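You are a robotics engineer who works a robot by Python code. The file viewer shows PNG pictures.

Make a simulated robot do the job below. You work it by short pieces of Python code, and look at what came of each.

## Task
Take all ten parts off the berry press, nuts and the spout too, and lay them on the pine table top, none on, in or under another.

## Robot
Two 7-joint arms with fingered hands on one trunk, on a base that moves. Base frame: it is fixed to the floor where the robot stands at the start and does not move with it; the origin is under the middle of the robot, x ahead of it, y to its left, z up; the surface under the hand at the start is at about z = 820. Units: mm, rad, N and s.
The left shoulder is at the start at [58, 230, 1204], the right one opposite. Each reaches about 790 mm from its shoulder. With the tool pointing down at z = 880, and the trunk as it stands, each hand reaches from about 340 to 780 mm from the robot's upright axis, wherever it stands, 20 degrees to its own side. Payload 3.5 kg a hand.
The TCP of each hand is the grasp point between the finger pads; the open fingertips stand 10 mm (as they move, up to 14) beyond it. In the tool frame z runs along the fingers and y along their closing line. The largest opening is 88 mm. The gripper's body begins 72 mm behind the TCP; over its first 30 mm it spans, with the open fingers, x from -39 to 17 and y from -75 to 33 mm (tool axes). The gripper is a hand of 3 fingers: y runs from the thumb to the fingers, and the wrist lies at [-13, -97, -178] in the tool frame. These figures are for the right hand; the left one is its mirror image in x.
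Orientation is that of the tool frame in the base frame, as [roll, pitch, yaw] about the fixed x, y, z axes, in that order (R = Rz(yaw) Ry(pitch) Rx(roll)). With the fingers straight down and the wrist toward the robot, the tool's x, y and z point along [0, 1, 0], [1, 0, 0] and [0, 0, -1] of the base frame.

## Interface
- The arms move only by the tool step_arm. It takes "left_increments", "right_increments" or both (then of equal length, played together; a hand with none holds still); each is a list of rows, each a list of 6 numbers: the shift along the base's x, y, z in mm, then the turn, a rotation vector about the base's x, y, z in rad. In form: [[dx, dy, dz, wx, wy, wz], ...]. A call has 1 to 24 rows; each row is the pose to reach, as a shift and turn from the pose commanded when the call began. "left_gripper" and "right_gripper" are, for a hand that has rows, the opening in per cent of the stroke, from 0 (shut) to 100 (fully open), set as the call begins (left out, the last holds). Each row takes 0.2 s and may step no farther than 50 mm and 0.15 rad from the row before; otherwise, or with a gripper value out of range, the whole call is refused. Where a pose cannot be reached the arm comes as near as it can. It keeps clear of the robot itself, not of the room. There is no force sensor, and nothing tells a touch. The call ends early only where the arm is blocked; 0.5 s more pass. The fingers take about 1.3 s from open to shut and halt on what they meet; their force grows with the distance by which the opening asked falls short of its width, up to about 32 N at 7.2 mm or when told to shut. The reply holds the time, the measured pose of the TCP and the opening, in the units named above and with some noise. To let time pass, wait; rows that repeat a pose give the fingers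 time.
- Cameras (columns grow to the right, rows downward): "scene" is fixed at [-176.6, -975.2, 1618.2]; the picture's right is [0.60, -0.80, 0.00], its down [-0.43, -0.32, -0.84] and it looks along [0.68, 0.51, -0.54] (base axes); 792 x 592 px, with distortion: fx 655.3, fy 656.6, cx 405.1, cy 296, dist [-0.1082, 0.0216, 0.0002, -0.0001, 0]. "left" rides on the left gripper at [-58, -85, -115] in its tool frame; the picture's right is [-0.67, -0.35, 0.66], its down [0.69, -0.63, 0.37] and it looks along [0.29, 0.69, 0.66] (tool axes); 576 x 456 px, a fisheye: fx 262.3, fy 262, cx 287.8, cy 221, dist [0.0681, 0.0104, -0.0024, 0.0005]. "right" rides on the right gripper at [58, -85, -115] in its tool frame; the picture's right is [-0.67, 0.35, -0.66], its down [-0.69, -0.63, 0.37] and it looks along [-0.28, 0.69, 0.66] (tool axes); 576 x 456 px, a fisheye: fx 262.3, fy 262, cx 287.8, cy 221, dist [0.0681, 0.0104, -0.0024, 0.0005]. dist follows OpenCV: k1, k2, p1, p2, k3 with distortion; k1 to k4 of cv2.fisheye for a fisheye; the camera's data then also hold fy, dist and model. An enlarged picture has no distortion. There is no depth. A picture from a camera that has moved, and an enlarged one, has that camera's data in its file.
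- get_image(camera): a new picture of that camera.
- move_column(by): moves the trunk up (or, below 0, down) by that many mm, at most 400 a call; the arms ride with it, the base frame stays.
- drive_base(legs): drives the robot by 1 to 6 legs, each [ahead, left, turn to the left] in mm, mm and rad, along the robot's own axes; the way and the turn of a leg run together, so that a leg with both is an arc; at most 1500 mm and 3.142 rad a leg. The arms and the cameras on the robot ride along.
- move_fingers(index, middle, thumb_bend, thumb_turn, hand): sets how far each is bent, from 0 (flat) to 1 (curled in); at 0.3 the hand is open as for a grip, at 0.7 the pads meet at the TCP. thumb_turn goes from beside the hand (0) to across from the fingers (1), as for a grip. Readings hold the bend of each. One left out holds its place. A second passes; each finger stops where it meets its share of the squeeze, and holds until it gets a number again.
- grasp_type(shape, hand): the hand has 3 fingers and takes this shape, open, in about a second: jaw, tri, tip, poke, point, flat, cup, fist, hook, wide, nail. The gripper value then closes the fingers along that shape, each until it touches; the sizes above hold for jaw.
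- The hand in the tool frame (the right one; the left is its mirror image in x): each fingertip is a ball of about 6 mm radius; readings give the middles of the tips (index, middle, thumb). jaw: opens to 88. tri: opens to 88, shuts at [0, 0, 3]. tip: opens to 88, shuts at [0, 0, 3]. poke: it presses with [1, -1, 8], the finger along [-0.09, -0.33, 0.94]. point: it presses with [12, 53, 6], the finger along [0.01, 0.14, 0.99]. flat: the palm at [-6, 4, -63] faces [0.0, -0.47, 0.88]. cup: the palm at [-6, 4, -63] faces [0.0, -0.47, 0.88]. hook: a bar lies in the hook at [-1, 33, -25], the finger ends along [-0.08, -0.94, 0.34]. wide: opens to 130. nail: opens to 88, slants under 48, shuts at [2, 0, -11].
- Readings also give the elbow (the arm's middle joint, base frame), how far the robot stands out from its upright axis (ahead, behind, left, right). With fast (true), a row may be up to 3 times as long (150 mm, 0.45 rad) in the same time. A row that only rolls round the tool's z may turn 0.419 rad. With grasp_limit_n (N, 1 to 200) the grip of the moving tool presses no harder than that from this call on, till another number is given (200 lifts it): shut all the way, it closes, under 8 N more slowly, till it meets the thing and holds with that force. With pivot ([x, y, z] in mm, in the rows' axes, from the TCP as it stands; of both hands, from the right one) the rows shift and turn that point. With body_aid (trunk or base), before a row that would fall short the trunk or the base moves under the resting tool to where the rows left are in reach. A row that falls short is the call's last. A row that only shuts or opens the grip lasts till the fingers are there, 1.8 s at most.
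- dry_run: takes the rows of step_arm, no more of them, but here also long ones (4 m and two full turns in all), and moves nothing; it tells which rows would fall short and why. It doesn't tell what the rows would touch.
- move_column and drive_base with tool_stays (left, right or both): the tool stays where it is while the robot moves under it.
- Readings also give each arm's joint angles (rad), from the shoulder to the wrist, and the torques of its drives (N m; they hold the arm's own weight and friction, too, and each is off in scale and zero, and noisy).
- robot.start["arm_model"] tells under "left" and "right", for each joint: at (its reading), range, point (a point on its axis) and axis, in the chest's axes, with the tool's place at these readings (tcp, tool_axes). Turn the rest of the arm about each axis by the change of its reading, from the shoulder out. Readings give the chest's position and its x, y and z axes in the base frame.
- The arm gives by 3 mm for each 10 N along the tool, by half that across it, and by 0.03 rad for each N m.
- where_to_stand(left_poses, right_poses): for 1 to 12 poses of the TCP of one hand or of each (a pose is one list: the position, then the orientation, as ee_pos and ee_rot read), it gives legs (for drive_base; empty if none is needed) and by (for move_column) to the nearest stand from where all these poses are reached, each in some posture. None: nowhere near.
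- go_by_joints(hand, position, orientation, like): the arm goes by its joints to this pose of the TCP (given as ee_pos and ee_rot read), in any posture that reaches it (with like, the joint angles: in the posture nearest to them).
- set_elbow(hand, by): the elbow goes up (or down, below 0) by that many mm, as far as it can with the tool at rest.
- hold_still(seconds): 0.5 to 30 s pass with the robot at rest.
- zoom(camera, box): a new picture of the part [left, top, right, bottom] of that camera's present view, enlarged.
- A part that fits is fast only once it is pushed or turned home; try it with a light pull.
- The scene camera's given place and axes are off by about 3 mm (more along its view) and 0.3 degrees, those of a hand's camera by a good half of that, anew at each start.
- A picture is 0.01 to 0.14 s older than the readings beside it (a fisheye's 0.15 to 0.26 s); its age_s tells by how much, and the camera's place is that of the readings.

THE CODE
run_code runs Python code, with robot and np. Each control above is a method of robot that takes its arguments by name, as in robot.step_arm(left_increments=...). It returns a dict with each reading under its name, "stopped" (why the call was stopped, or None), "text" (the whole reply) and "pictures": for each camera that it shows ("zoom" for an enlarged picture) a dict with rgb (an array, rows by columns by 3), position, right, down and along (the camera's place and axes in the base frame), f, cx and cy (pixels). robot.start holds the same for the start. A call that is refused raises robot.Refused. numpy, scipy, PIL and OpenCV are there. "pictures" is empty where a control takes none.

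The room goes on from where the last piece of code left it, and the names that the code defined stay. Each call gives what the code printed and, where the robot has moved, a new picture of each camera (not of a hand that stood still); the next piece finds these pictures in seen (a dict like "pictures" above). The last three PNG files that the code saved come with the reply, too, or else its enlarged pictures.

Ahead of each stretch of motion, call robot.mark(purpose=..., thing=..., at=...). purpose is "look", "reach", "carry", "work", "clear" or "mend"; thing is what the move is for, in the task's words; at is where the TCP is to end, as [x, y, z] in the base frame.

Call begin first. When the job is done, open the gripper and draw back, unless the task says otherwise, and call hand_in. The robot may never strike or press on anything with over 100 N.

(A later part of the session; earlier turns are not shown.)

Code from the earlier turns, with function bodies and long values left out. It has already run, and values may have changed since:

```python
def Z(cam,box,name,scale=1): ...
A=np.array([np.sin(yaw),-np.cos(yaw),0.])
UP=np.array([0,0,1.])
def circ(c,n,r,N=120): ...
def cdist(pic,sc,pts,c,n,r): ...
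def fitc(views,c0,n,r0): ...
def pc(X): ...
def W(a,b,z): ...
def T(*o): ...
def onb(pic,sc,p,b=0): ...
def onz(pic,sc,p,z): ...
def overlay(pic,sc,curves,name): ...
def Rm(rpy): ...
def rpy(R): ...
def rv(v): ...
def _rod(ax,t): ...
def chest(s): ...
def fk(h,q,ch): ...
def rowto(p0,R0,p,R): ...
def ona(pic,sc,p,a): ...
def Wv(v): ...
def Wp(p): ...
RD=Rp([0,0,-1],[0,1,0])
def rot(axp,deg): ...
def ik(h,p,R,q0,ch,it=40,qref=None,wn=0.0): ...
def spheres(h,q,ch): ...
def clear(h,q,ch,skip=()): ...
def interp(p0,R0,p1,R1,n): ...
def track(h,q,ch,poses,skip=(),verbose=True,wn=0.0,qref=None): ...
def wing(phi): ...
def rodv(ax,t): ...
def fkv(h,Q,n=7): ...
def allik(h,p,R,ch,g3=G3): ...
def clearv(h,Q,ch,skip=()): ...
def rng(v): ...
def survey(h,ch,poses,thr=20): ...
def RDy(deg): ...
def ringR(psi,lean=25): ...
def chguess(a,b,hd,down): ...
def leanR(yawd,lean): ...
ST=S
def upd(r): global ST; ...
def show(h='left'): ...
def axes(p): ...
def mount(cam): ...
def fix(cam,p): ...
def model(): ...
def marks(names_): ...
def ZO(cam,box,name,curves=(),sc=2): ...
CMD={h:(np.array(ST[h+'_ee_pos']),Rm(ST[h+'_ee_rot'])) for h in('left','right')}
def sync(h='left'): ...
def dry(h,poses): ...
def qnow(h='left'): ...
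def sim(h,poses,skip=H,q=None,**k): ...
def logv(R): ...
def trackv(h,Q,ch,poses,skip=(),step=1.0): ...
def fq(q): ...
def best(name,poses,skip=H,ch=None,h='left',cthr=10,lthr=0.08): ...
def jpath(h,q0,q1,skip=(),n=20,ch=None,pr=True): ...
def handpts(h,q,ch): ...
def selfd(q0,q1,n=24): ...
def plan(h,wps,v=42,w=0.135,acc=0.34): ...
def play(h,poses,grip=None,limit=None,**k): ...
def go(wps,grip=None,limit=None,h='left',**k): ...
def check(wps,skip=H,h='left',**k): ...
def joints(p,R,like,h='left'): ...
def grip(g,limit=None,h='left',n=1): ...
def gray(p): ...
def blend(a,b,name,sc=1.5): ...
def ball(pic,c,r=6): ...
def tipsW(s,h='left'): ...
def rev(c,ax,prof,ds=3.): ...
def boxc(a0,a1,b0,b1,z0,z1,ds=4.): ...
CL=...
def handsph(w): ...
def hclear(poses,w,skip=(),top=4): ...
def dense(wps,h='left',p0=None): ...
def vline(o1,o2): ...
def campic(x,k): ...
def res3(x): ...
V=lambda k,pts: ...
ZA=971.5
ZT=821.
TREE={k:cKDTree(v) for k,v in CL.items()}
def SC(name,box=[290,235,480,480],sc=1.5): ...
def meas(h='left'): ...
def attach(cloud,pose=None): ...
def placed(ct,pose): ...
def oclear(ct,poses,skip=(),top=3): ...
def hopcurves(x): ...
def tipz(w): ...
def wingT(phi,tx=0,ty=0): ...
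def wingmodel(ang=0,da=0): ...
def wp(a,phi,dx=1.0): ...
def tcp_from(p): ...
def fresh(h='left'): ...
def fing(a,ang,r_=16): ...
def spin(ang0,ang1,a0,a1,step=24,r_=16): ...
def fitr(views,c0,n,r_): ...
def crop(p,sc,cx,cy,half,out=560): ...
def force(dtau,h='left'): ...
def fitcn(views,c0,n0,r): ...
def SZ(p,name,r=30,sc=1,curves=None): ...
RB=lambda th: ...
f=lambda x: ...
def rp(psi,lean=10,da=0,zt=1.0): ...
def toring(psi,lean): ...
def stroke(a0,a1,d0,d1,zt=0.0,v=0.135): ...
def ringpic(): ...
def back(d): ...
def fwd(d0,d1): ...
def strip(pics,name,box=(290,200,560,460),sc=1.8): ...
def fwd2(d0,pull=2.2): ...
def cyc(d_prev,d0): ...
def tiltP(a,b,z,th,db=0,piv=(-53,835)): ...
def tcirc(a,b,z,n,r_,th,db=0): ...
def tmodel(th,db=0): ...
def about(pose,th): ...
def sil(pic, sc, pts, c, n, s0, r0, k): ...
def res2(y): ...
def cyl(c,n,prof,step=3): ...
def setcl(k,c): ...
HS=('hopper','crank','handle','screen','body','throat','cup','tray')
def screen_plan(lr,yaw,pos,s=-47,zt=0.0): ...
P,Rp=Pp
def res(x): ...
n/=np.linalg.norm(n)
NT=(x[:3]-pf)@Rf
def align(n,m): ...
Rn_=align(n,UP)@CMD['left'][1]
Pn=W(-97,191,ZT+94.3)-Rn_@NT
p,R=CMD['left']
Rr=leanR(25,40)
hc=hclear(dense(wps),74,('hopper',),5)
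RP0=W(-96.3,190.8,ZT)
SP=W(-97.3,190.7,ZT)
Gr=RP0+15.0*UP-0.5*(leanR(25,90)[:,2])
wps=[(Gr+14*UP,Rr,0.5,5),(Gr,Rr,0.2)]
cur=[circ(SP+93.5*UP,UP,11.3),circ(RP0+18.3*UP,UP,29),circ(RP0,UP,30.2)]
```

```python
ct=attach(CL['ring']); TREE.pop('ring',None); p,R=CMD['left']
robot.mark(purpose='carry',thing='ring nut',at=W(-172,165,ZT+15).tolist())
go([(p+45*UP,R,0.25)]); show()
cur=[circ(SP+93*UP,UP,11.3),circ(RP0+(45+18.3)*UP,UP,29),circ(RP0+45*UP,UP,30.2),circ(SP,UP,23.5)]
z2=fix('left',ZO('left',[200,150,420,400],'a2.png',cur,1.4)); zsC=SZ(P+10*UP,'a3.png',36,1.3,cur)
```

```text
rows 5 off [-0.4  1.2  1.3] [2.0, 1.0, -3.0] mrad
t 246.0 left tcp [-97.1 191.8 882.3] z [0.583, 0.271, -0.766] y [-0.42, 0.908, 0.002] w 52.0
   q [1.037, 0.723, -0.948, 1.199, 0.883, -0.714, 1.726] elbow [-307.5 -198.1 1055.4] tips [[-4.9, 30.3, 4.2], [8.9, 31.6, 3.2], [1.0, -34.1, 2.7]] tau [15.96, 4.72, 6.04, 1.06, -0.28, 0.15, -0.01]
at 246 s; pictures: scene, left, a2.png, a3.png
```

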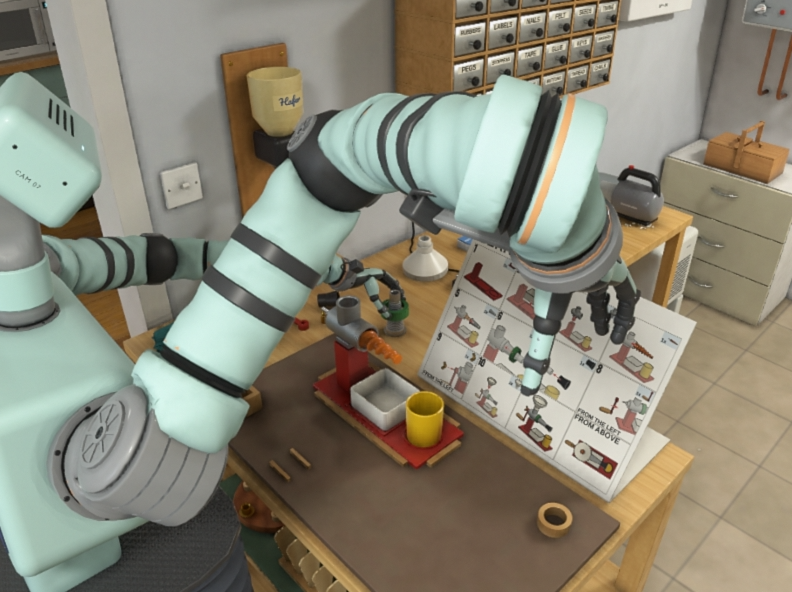

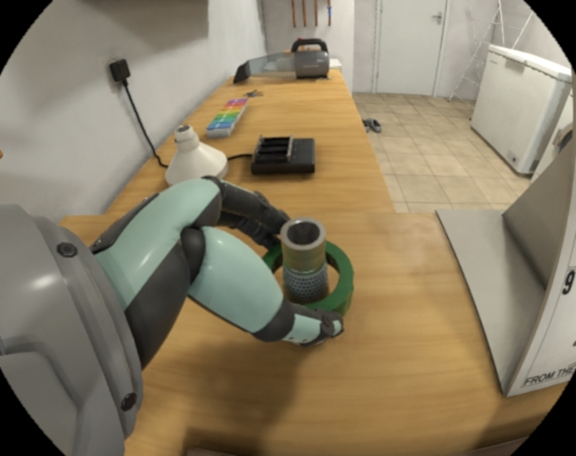

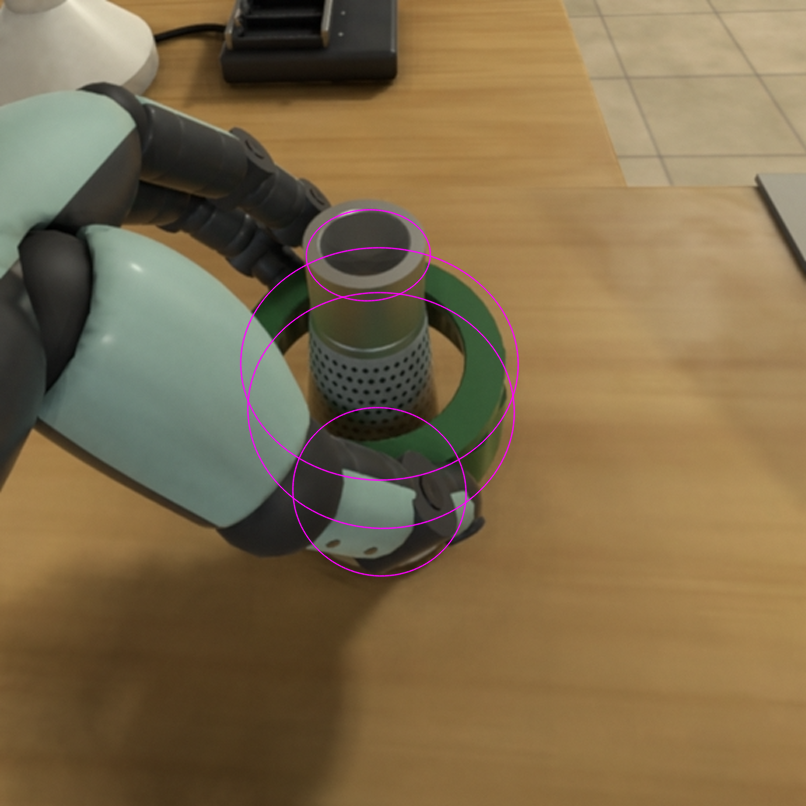

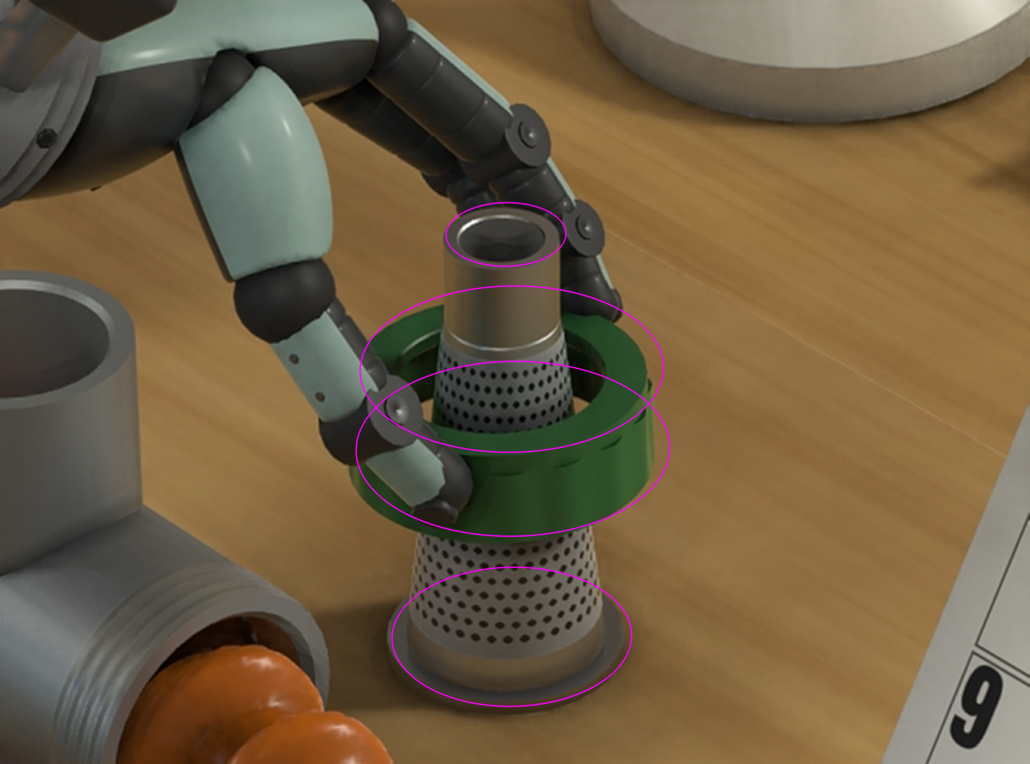

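```python
Pr=W(-173,165,ZT+16.0)
wps=[(p+118*UP,R,0.45,8),(W(-165,168,ZT+130),R,0.6,20),(Pr+14*UP,R,0.55,5),(Pr,R,0.15)]
r=check(wps,HS); D_=dense(wps); hc=hclear(D_[10:],54,('hopper','table'),4); oc=oclear(ct,D_[12:],('hopper','table'),4); print(hc,oc)
if r['e'][0]<2 and hc[0][0][0]>=10 and oc[0][0][0]>=9:
    go(wps); show(); print(pc(fresh()[0]))
    RP1=W(-173.5,165,ZT); cur=[circ(SP+93*UP,UP,11.3),circ(RP1+18.3*UP,UP,29),circ(RP1,UP,30.2),circ(SP,UP,23.5)]
    z2=fix('left',ZO('left',[200,150,420,400],'a2.png',cur,1.4)); zsC=SZ(Pr+20*UP+30*A,'a3.png',36,1.3,cur)
```

```text
rows 14 e 0 lim 1.12 vmax 0.05 (28, 'wrist', 'shelf') [0.9 0.8 -0.9 1.2 0.9 -0.5 1.5] | every row is in reach
[((18, 'palm', 30), 'spout'), ((25, 'thumb', 30), 'wing'), ((27, 'middle', 0), 'screen'), ((32, 'thumb', 30), 'mat')] [((21, 4), 'screen'), ((36, 26), 'wing'), ((37, 25), 'spout'), ((47, 25), 'mat')]
rows 14 off [-0.1 -0.8  1.2] [0.0, 0.0, -3.0] mrad
t 249.1 left tcp [-173.1  164.2  838.2] z [0.583, 0.27, -0.766] y [-0.42, 0.908, 0.0] w 52.0
   q [0.902, 0.846, -0.946, 1.213, 0.934, -0.529, 1.562] elbow [-345.8 -232.7 1046.6] tips [[-4.9, 30.3, 4.2], [8.9, 31.6, 3.2], [1.0, -34.1, 2.7]] tau [14.27, 5.18, 6.03, 0.47, -0.31, 0.05, 0.09]
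[-172.9  163.7  839.8]
at 249 s; pictures: scene, left, a2.png, a3.png
```

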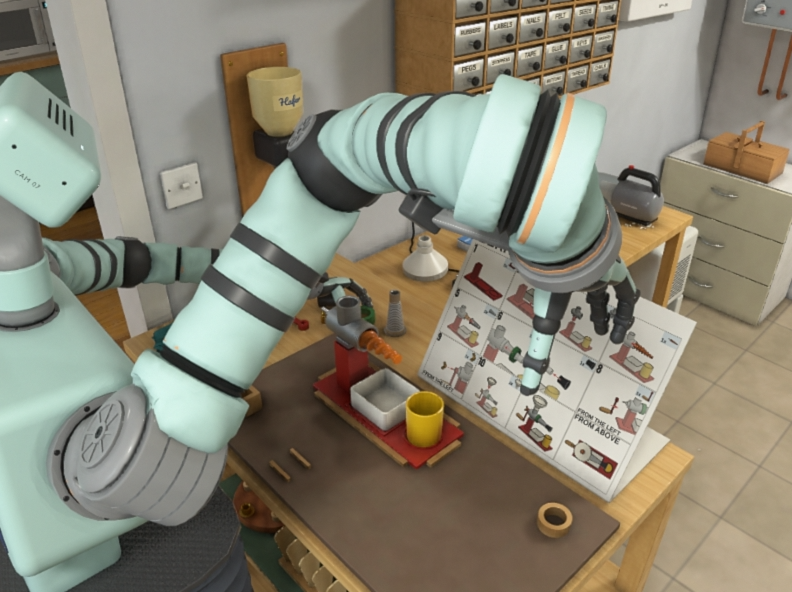

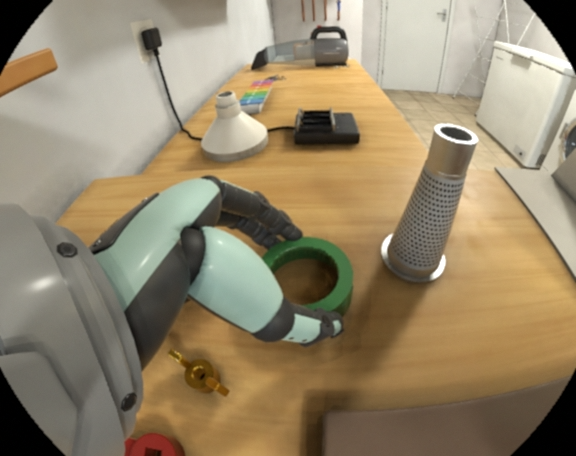

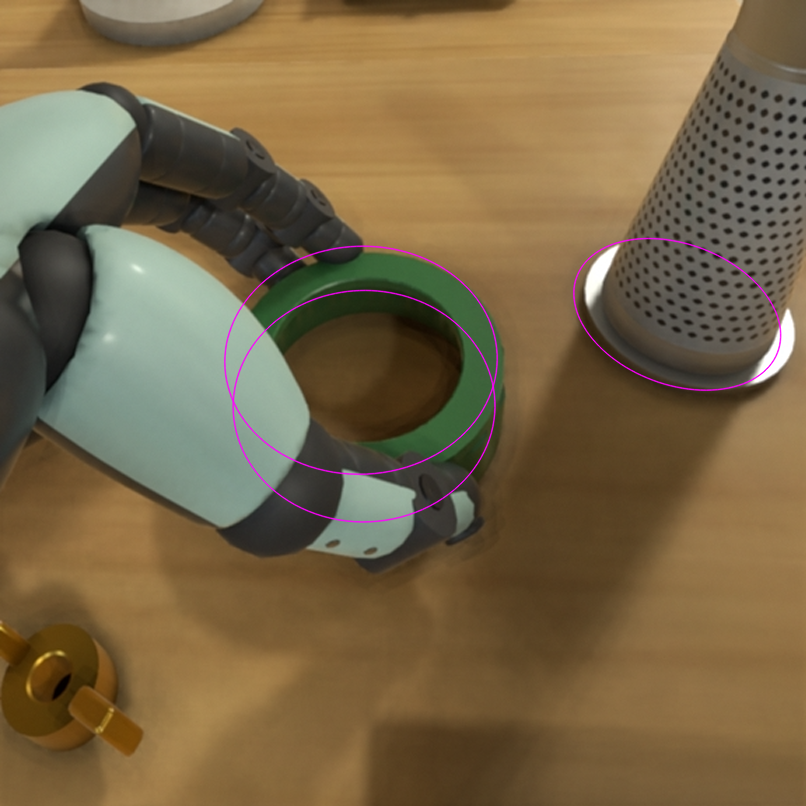

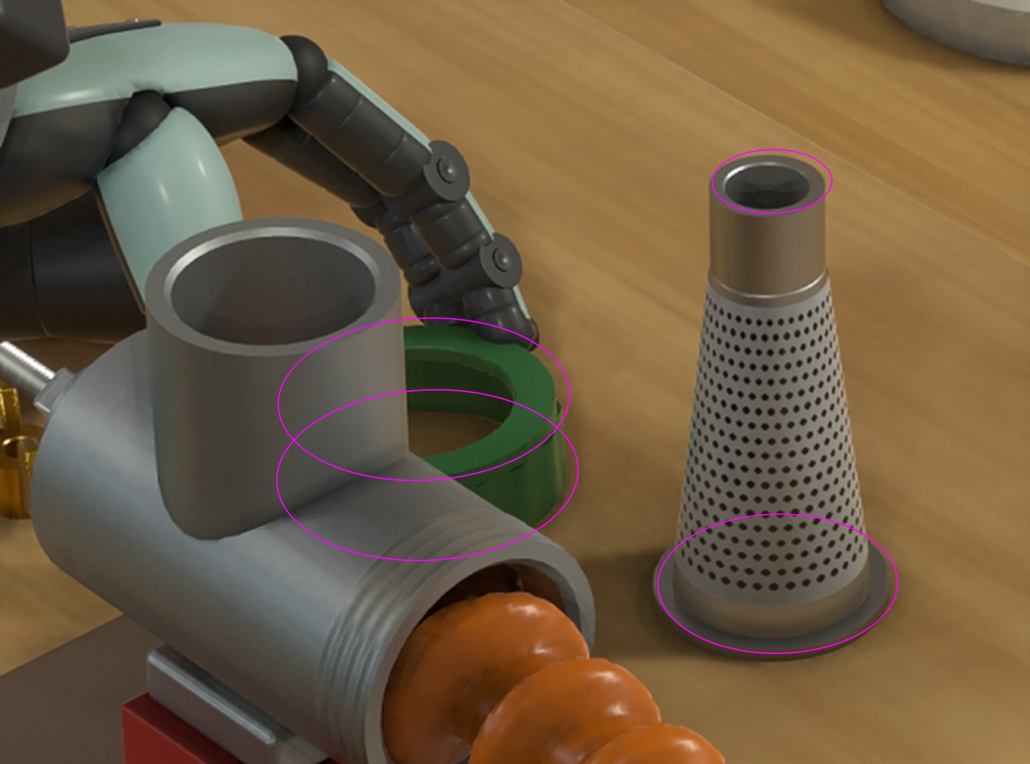

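```python
robot.mark(purpose='clear',thing='ring nut',at=(Pr+50*UP).tolist())
grip(80)
RP1=W(-174,163.5,ZT); SP=W(-97.5,190.5,ZT)
setcl('ring',cyl(RP1+18.3*UP,UP,[(0,22),(0,29),(-3,30.5),(-18.3,30.5)])); setcl('screen',cyl(SP+93*UP,UP,[(0,0),(0,11.3),(-20,11.5),(-89,19.5),(-91,24.5),(-93,24.5)]))
z2=fix('left',Z('left',[200,150,420,400],'a2.png',1.0))
cur=[circ(W(45,0,ZA),A,23.5),circ(W(121,0,ZA),A,9),circ(W(66,0,ZA),A,16),circ(W(45,0,ZA),A,19)]
zsC=SZ(W(60,0,ZA),'a3.png',32,1.5,cur); z4=Z('scene',[590,290,690,365],'a1.png',1.2)
```

```text
rows 1 off [-0.4 -0.9  1.4] [0.0, 0.0, -3.0] mrad
   width 72.0 tips [[-5.3, 42.0, 4.2], [9.5, 41.3, 3.2], [0.4, -41.8, 3.3]]
at 250 s; pictures: scene, left, a2.png, a3.png, a1.png
```

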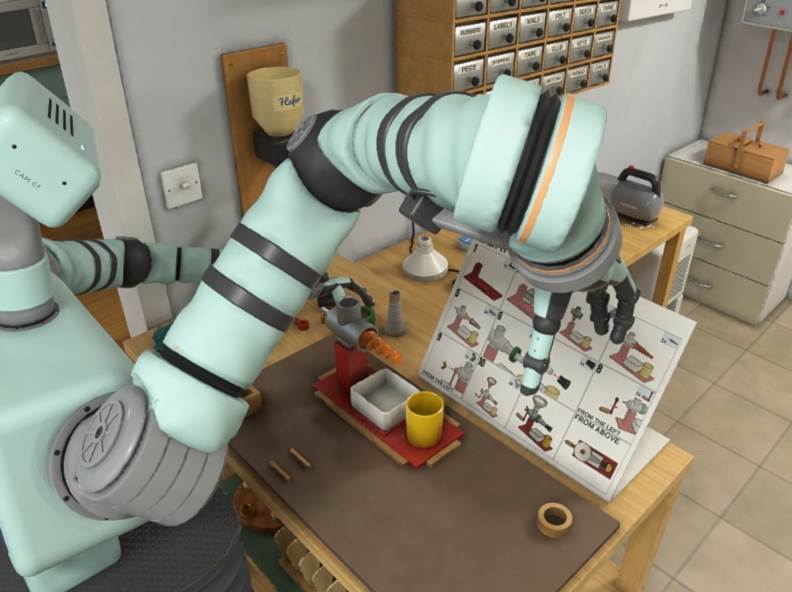

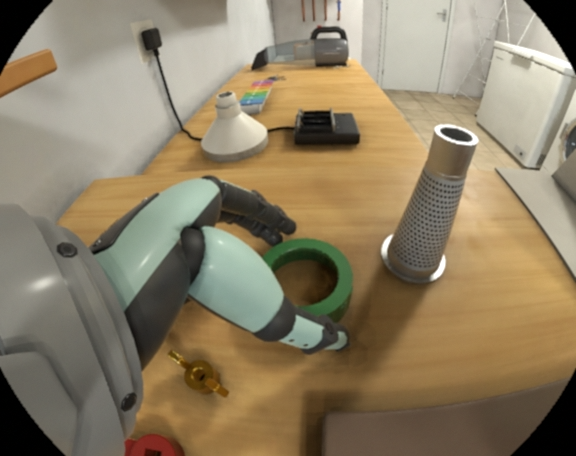

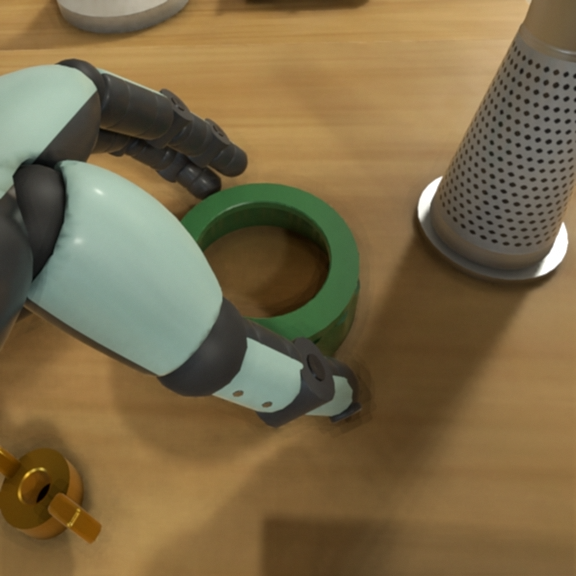

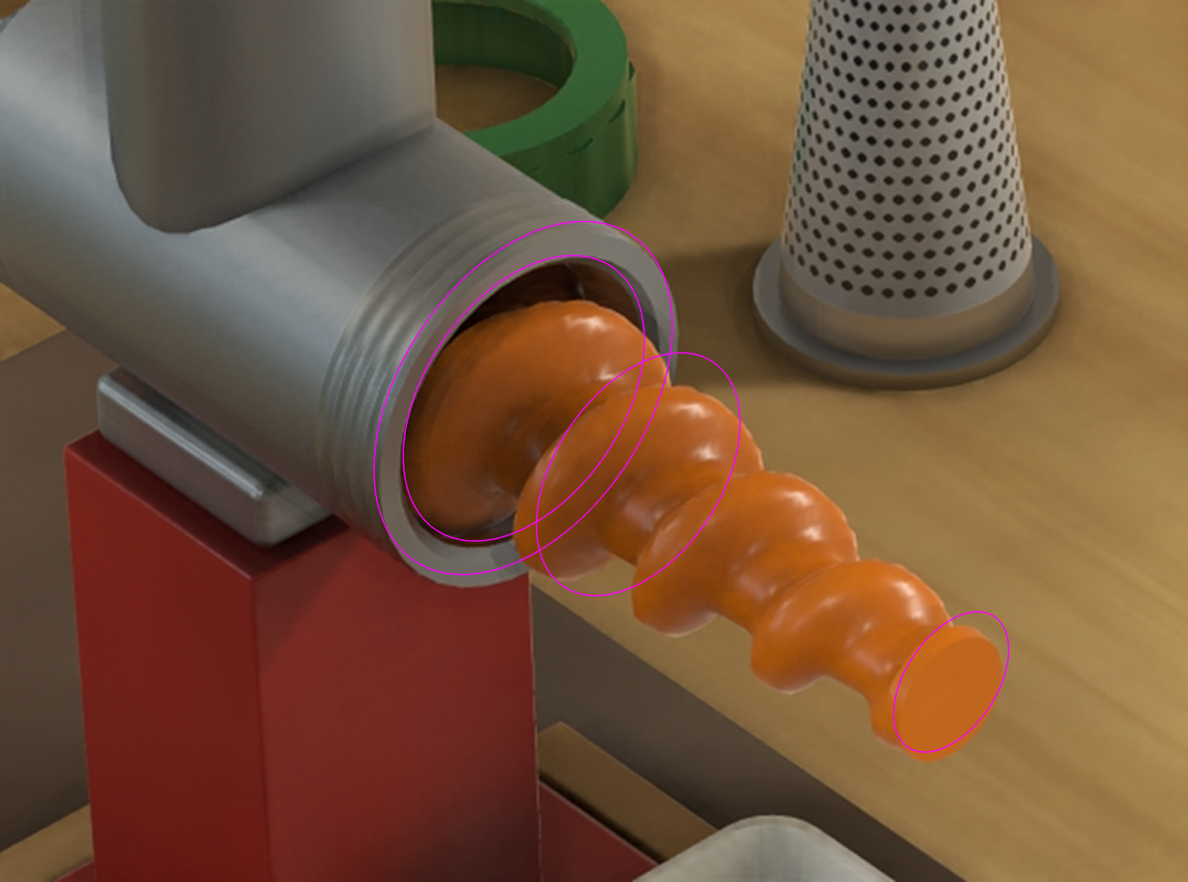

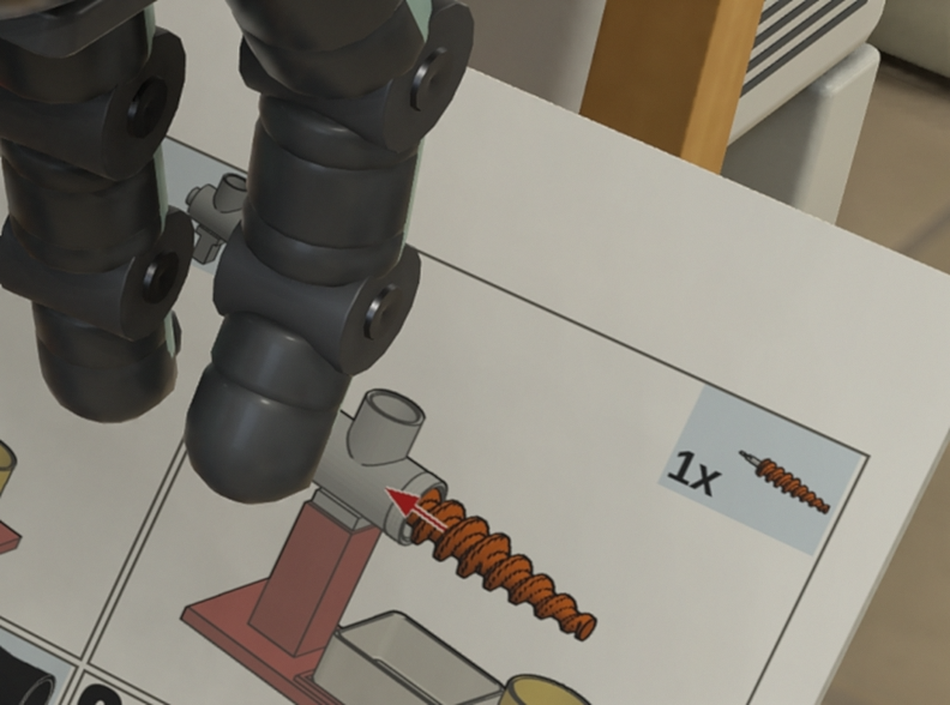

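```python
AUG=np.r_[cyl(W(0,0,ZA),A,[(-77,0),(-77,3),(-62,3),(-62,6),(-36,6),(-36,18),(47,18),(121,9.5),(121,0)])]
p,R=CMD['left']; Ga=W(66.5,-0.3,967.0)
reachA=[(p+42*UP-8*R[:,2],R,0.6,20),(W(-110,100,1010),leanR(15,25),1,50),(W(55,12,1070),RD,1,40),(Ga+45*UP,RD,0.7)]
check(reachA,HS); print(hclear(dense(reachA),70,('hopper','table'),4))
ct=attach(AUG,(Ga,RD))
def aug_carry(kind):
    w=[(Ga,RD,0.3),(Ga+134*A,RD,0.45,4)]
    if kind=='strip':
        Pa=W(-198,-62,ZT+14); Ra=RDy(-90)
        w+=[(W(208,-25,1010),RD,0.6,25),(W(100,-120,1065),RDy(-15),0.8,50),(W(-120,-130,1030),RDy(-60),0.8,50),(Pa+70*UP,Ra,0.7,25),(Pa+12*UP,Ra,0.5,5),(Pa,Ra,0.15)]
    else:
        Pa=W(-12,127,ZT+14); Ra=RD
        w+=[(W(206,20,1020),RD,0.6,25),(W(120,70,1065),RD,0.8,40),(W(-12,120,1020),RD,0.8,40),(Pa+12*UP,Ra,0.6,5),(Pa,Ra,0.15)]
    return w
for kind in ('strip','back'):
    w=aug_carry(kind); ps_=plan('left',reachA+w); r=trackv('left',qnow(),chest(ST),[CMD['left']]+ps_,HS); cm=min(clear('left',q,chest(ST),HS) for q in r['h'][0])
    D2=dense(w[2:],p0=w[1][:2])
    print(kind,len(ps_),'e %.0f lim %.2f v %.2f'%(r['e'][0],r['l'][0],r['v'][0]),cm,fq(r['h'][0,-1])); print('  ',hclear(D2,42,('hopper','auger','table'),4)); print('  ',oclear(ct,D2,('hopper','auger','table'),5))
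```

```text
rows 14 e 0 lim 0.69 vmax 0.05 (26, 'upper', 'wall') [1.6 0.6 -1.3 1.8 1.5 -1.9 2.1] | every row is in reach
[((4, 'thumb', 0), 'ring'), ((11, 'thumb', 48), 'body'), ((22, 'middle', 0), 'spout'), ((28, 'thumb', 0), 'wing')]
strip 47 e 0 lim 0.10 v 0.15 (15, 'upper', 'wall') [0.6 1.0 -0.6 1.6 2.1 -1.5 -0.7]
   [((-8, 'thumb', 106), 'shirt'), ((4, 'index', 107), 'mat'), ((47, 'thumb', 0), 'cup'), ((72, 'wrist', 96), 'mill')]
   [((0, 103), 'shirt'), ((15, 2), 'body'), ((16, 107), 'crank'), ((20, 106), 'wing'), ((21, 107), 'mat')]
back 41 e 0 lim 0.56 v 0.08 (1, 'wrist', 'column') [1.2 0.5 -1.2 1.2 1.0 -1.2 1.5]
   [((-40, 'wrist', 78), 'body'), ((2, 'thumb', 80), 'mat'), ((3, 'wrist7', 80), 'base'), ((34, 'index', 76), 'sheet2')]
   [((0, 77), 'sheet0'), ((4, 75), 'sheet1'), ((8, 80), 'ring'), ((14, 3), 'body'), ((20, 80), 'mat')]
at 250 s; pictures: scene
```

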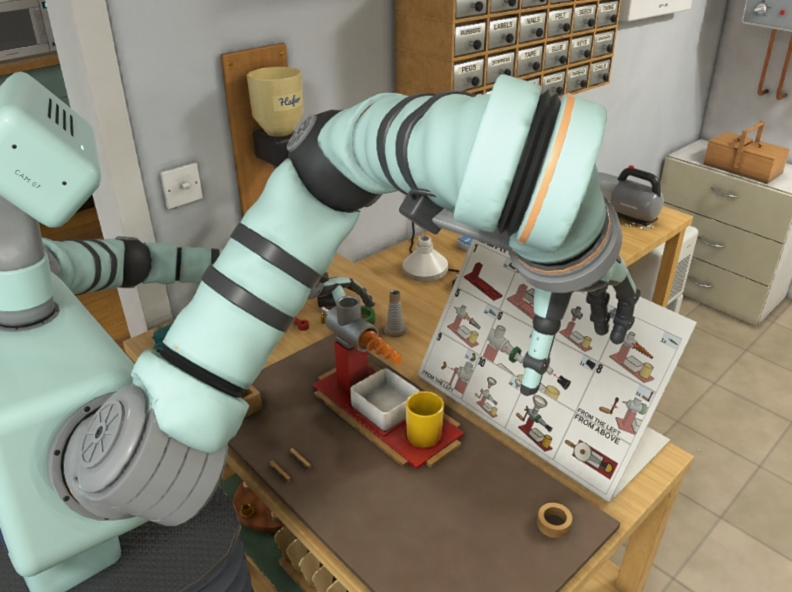

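```python
Pa=W(-195,-55,ZT+14); Ra=RDy(-94)
def aug_c(Ga,Pa,Ra):
    return [(Ga+134*A,RD,0.45,4),(W(208,-15,1010),RD,0.6,25),(W(100,-95,1070),RDy(-12),0.8,50),(W(-125,-85,1040),RDy(-62),0.8,50),(Pa+75*UP,Ra,0.7,25),(Pa+12*UP,Ra,0.5,5),(Pa,Ra,0.15)]
w=[(Ga,RD,0.3)]+aug_c(Ga,Pa,Ra); ps_=plan('left',reachA+w); r=trackv('left',qnow(),chest(ST),[CMD['left']]+ps_,HS)
for q,ps1 in list(zip(r['h'][0,1:],ps_))[14::2]:
    print(pc(ps1[0]),fq(q),clear('left',q,chest(ST),HS+('shirt',)),pc(fk('left',q,chest(ST))[2][3]))
D2=dense(w[2:],p0=w[1][:2]); print(hclear(D2,40,('hopper','auger','table'),4)); print(oclear(ct,D2,('hopper','auger','table'),5))
```

```text
[ 66.9  -0.3 982.7] [1.5 0.6 -1.3 1.8 1.4 -1.8 2.1] (103, 'palm', 'column') [-229.4 -142.2 1172.7]
[ 90.9  -0.3 967. ] [1.5 0.5 -1.3 1.7 1.4 -1.8 2.1] (98, 'palm', 'column') [-205.5 -139.3 1162.4]
[128.   -0.3 967. ] [1.6 0.4 -1.3 1.6 1.4 -1.8 2.1] (120, 'palm', 'column') [-168.7 -137.4 1162. ]
[165.1  -0.3 967. ] [1.6 0.3 -1.3 1.5 1.4 -1.8 2.1] (147, 'palm', 'column') [-131.2 -140.2 1161.5]
[201.1  -1.5 970.4] [1.6 0.2 -1.3 1.3 1.4 -1.8 2.1] (177, 'flange', 'column') [ -94.4 -147.3 1163.3]
[ 196.5  -23.1 1015.4] [1.7 0.2 -1.3 1.5 1.5 -1.9 2.2] (202, 'palm', 'column') [-104.7 -143.4 1191.1]
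[ 148.8  -58.9 1042.9] [1.7 0.4 -1.2 1.8 1.6 -2.0 2.2] (196, 'palm', 'column') [-161.7 -136.9 1210.9]
[  94.8  -88.9 1064.2] [1.7 0.6 -1.2 2.1 1.7 -2.0 2.2] (173, 'upper', 'wall') [-224.9 -142.3 1219.8]
[  36.8  -92.2 1061.6] [1.5 0.8 -1.0 2.2 1.7 -1.8 1.8] (98, 'upper', 'wall') [-299.7 -164.7 1187.7]
[ -17.9  -89.8 1054.3] [1.3 1.0 -0.8 2.3 1.7 -1.6 1.3] (36, 'upper', 'wall') [-361.9 -204.9 1160. ]
[ -72.5  -87.3 1047. ] [1.1 1.2 -0.7 2.2 1.8 -1.5 0.8] (16, 'upper', 'wall') [-407.7 -252.4 1147.1]
[-120.2  -83.2 1031.6] [0.9 1.3 -0.5 2.1 2.0 -1.4 0.3] (33, 'fore', 'wall') [-431.1 -288.2 1137.2]
[-149.3  -74.6  994.8] [0.8 1.2 -0.5 2.0 2.1 -1.4 -0.1] (33, 'fore', 'wall') [-433.2 -300.1 1113.6]
[-172.6  -64.6  951.7] [0.7 1.2 -0.5 1.9 2.2 -1.5 -0.4] (31, 'fore', 'wall') [-425.9 -300.5 1088.4]
[-193.   -55.9  906. ] [0.7 1.1 -0.5 1.7 2.3 -1.6 -0.6] (30, 'fore', 'wall') [-414.  -296.1 1065.7]
[-195.   -55.   863.3] [0.6 1.0 -0.5 1.6 2.2 -1.6 -0.7] (36, 'fore', 'wall') [-404.3 -299.5 1043. ]
[-195.   -55.   838.5] [0.6 1.0 -0.5 1.6 2.1 -1.6 -0.8] (40, 'fore', 'wall') [-397.9 -301.8 1030.1]
[((-8, 'thumb', 103), 'shirt'), ((2, 'middle', 104), 'mat'), ((48, 'middle', 49), 'body'), ((48, 'thumb', 0), 'cup')]
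[((0, 101), 'shirt'), ((11, 104), 'mat'), ((16, 2), 'body'), ((21, 103), 'wing'), ((21, 104), 'crank')]
at 250 s; pictures: none, as the robot has not moved
```

```python
robot.mark(purpose='reach',thing='auger',at=Ga.tolist())
go(reachA); print(pc(fresh()[0]),pc(CMD['left'][0]))
cur=[circ(W(45.5,0,ZA-.5),A,23.5),circ(W(121,-0.5,ZA-2),A,9),circ(W(66,0,ZA-1),A,15.5)]
z2=fix('left',ZO('left',[220,200,420,420],'a2.png',cur,1.6)); zsC=SZ(W(60,0,ZA+10),'a3.png',40,1.3,cur)
```

```text
rows 14 off [-0.8 -0.5 -1.3] [4.0, -1.0, -2.0] mrad
[  65.7   -0.5 1014.4] [  66.5   -0.3 1012. ]
at 254 s; pictures: scene, left, a2.png, a3.png
```

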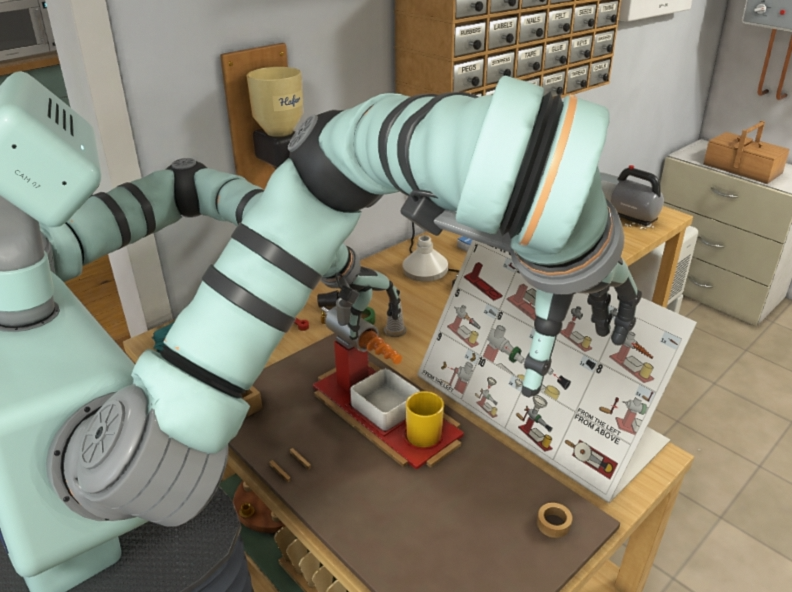

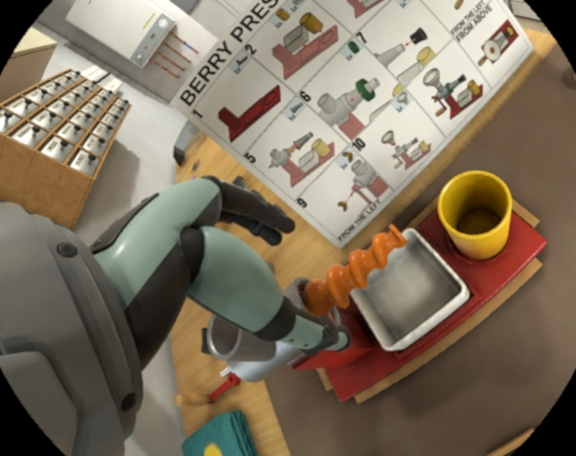

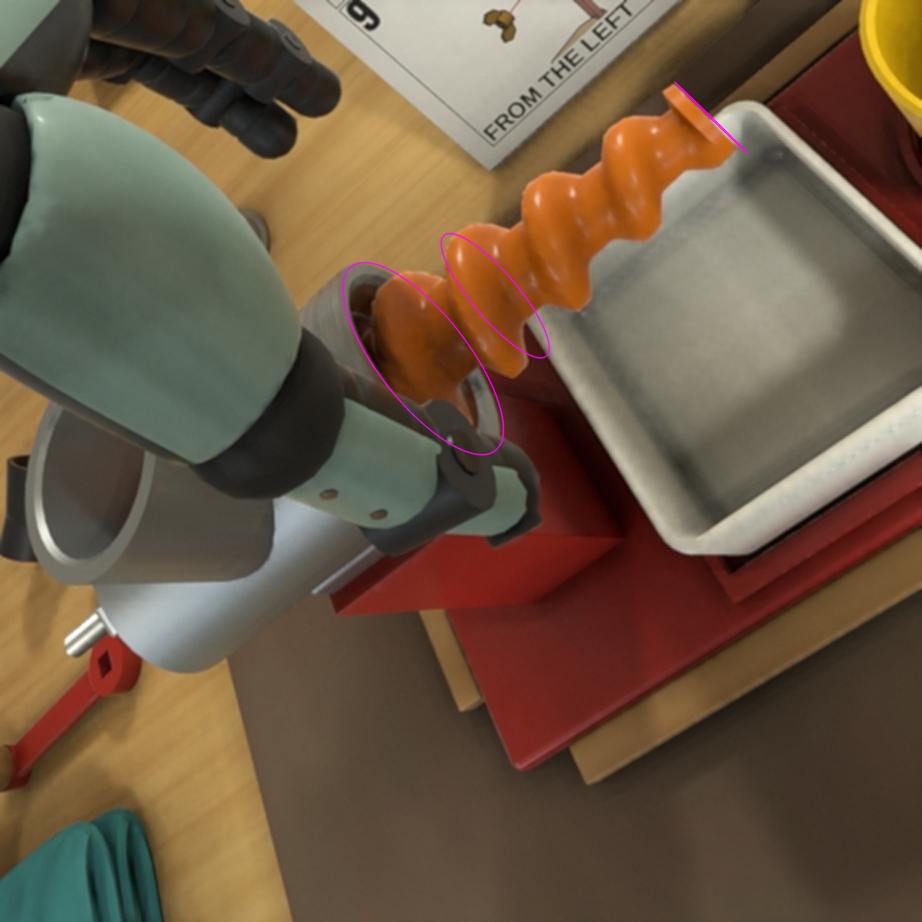

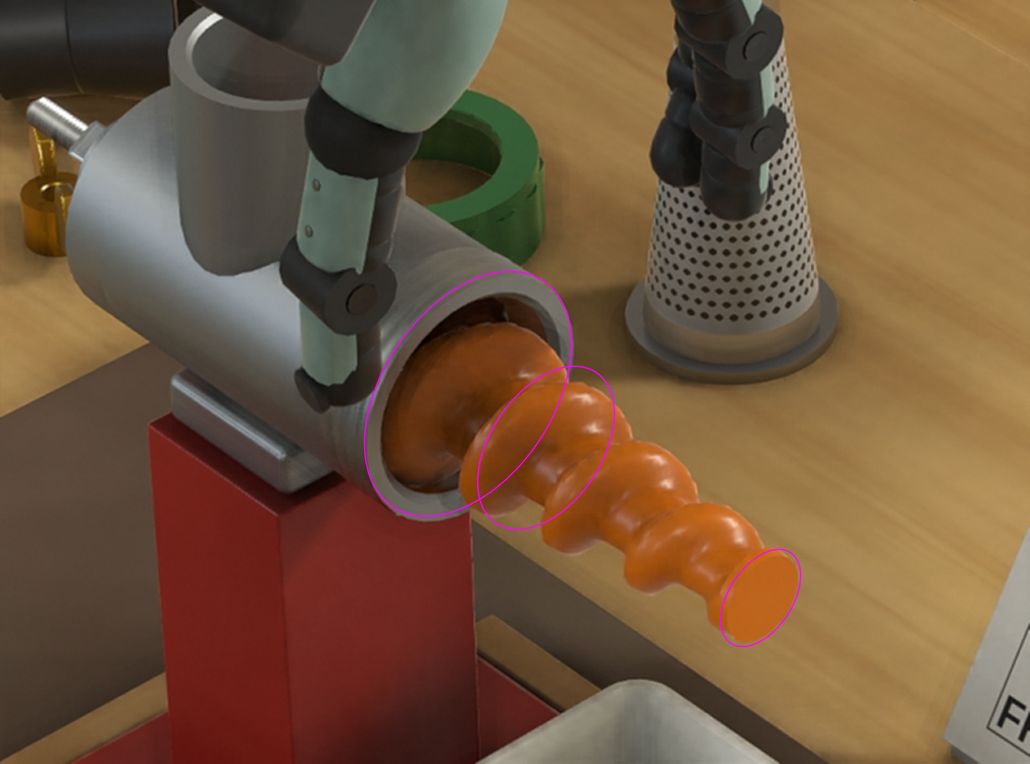

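```python
Ga=W(69.5,0,969.0)
go([(Ga,RD,0.3)],grip=54); print(pc(fresh()[0])); tau0=np.array(ST['left_joint torques'])
grip(0,30); show(); print(pc(fresh()[0]),force(np.array(ST['left_joint torques'])-tau0)[0])
z2=fix('left',ZO('left',[200,180,420,420],'a2.png',cur,1.6)); zsC=SZ(W(60,0,ZA+10),'a3.png',40,1.3,cur)
```

```text
rows 5 off [-0.8  0.7  1.4] [4.0, -1.0, -2.0] mrad
[ 68.6   0.4 971.6]
rows 1 off [-0.8  0.8  1.5] [4.0, -1.0, -2.0] mrad
   width 23.3 tips [[-4.2, 15.2, 3.1], [9.6, 18.3, 3.4], [0.0, -18.8, 3.3]]
t 257.2 left tcp [ 68.7   0.8 970.5] z [0.001, 0.004, -1.0] y [0.002, 1.0, 0.004] w 23.3
   q [1.536, 0.597, -1.323, 1.806, 1.41, -1.798, 2.136] elbow [-228.5 -141.8 1170.3] tips [[-4.2, 15.2, 3.1], [9.6, 18.3, 3.4], [0.0, -18.8, 3.3]] tau [14.27, 2.42, 6.62, -0.55, -0.67, -0.38, 0.09]
[ 68.7   0.5 971.7] [-0.8 -0.5  0.7]
at 257 s; pictures: scene, left, a2.png, a3.png
```

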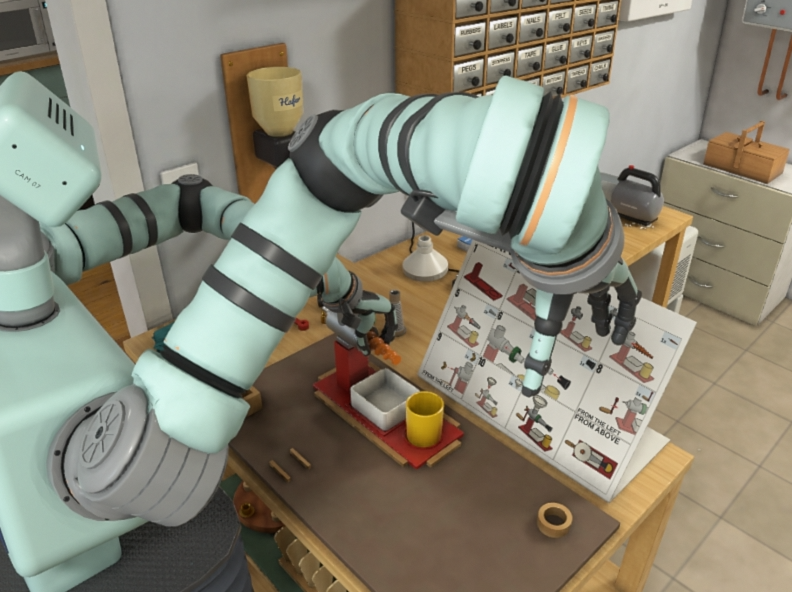

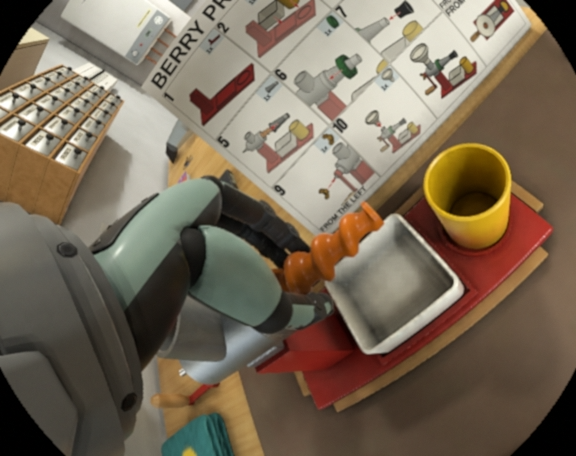

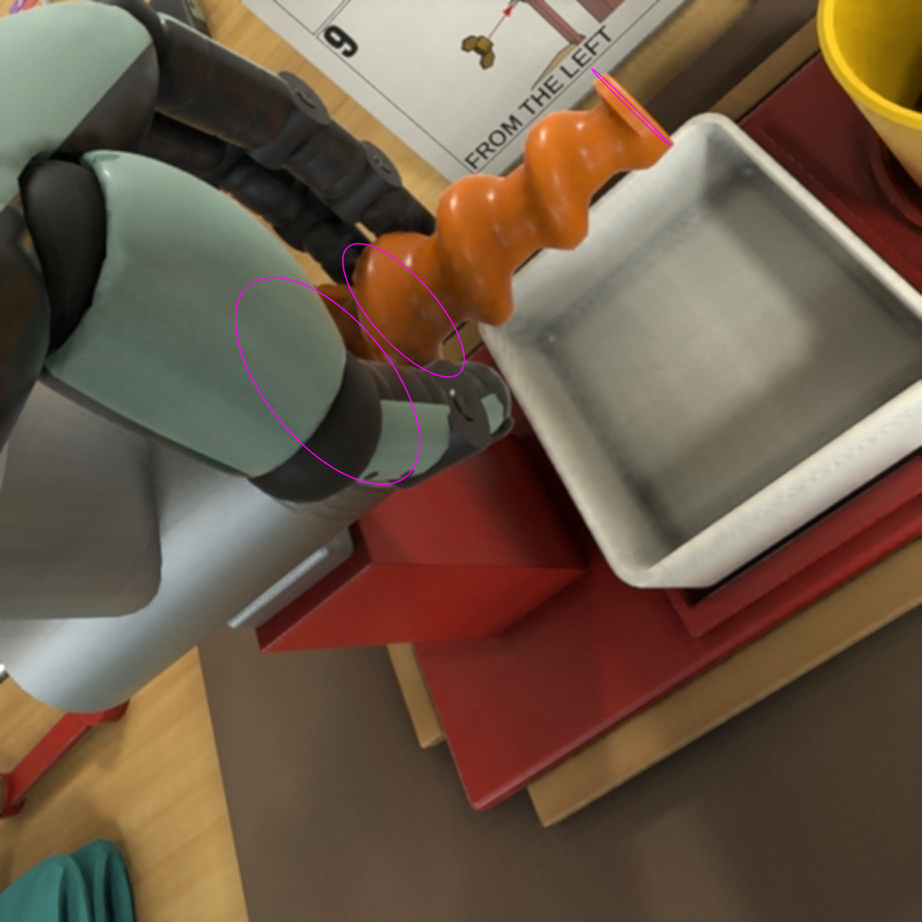

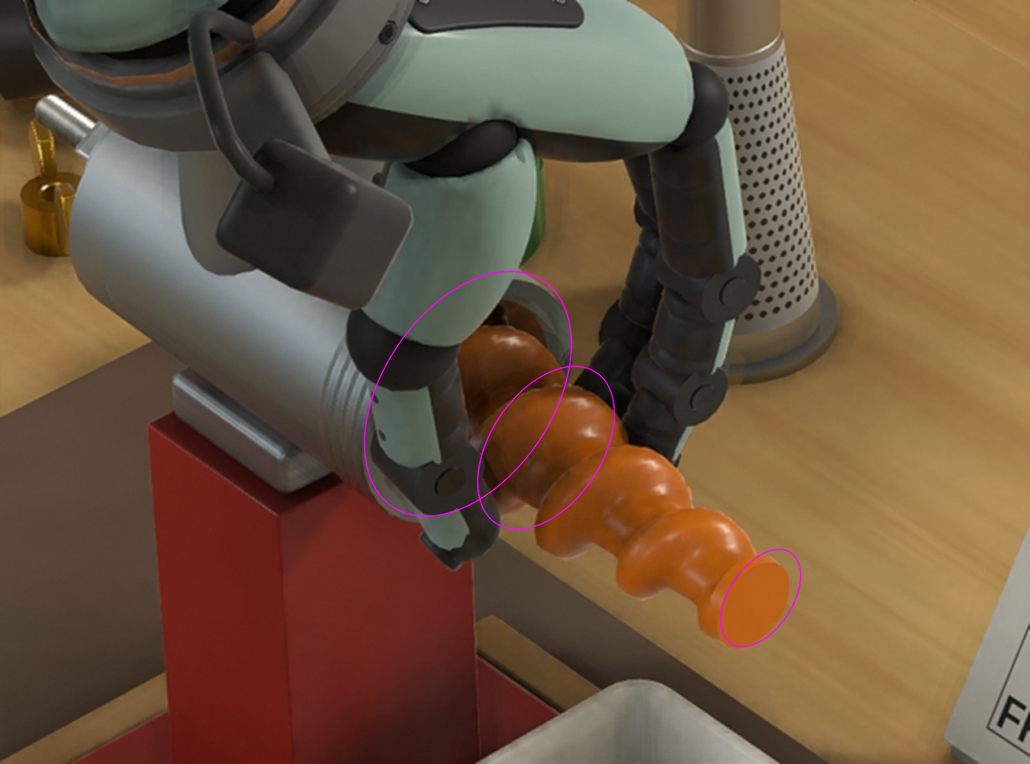

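```python
p,R=CMD['left']; ct=attach(AUG+[0,0,-1.2],fresh()); TREE.pop('auger',None); tau0=np.array(ST['left_joint torques'])
robot.mark(purpose='work',thing='auger',at=(p+130*A).tolist())
go([(p+7*A,R,0.08)]); f_=force(np.array(ST['left_joint torques'])-tau0)[0]; e_=pc(np.array(ST['left_ee_pos']))-pc(CMD['left'][0]); print(f_,e_)
if abs(f_[0])<5 and e_[0]>-2.5:
    go([(p+96*A,R,0.35)]); show(); print(pc(fresh()[0]))
z2=fix('left',Z('left',[130,180,420,456],'a2.png',1.6)); zsC=SZ(W(110,0,ZA+10),'a3.png',52,1.4)
```

```text
rows 4 off [-0.9  0.4  0.7] [4.0, -1.0, -2.0] mrad
[ 0.1 -0.3 -0.6] [-0.9  0.4  0.7]
rows 7 off [ 0.9 -0.3  0.4] [-2.0, 1.0, 3.0] mrad
t 260.4 left tcp [166.4  -0.3 969.4] z [-0.001, -0.002, -1.0] y [-0.003, 1.0, -0.002] w 18.4
   q [1.621, 0.286, -1.328, 1.496, 1.429, -1.813, 2.149] elbow [-130.5 -137.4 1168.5] tips [[-9.1, 13.7, 3.1], [9.3, 16.0, 2.8], [0.3, -17.3, 2.3]] tau [15.02, 2.81, 6.9, -0.34, -0.73, -0.34, -0.03]
[166.1  -0.6 970.8]
at 260 s; pictures: scene, left, a2.png, a3.png
```

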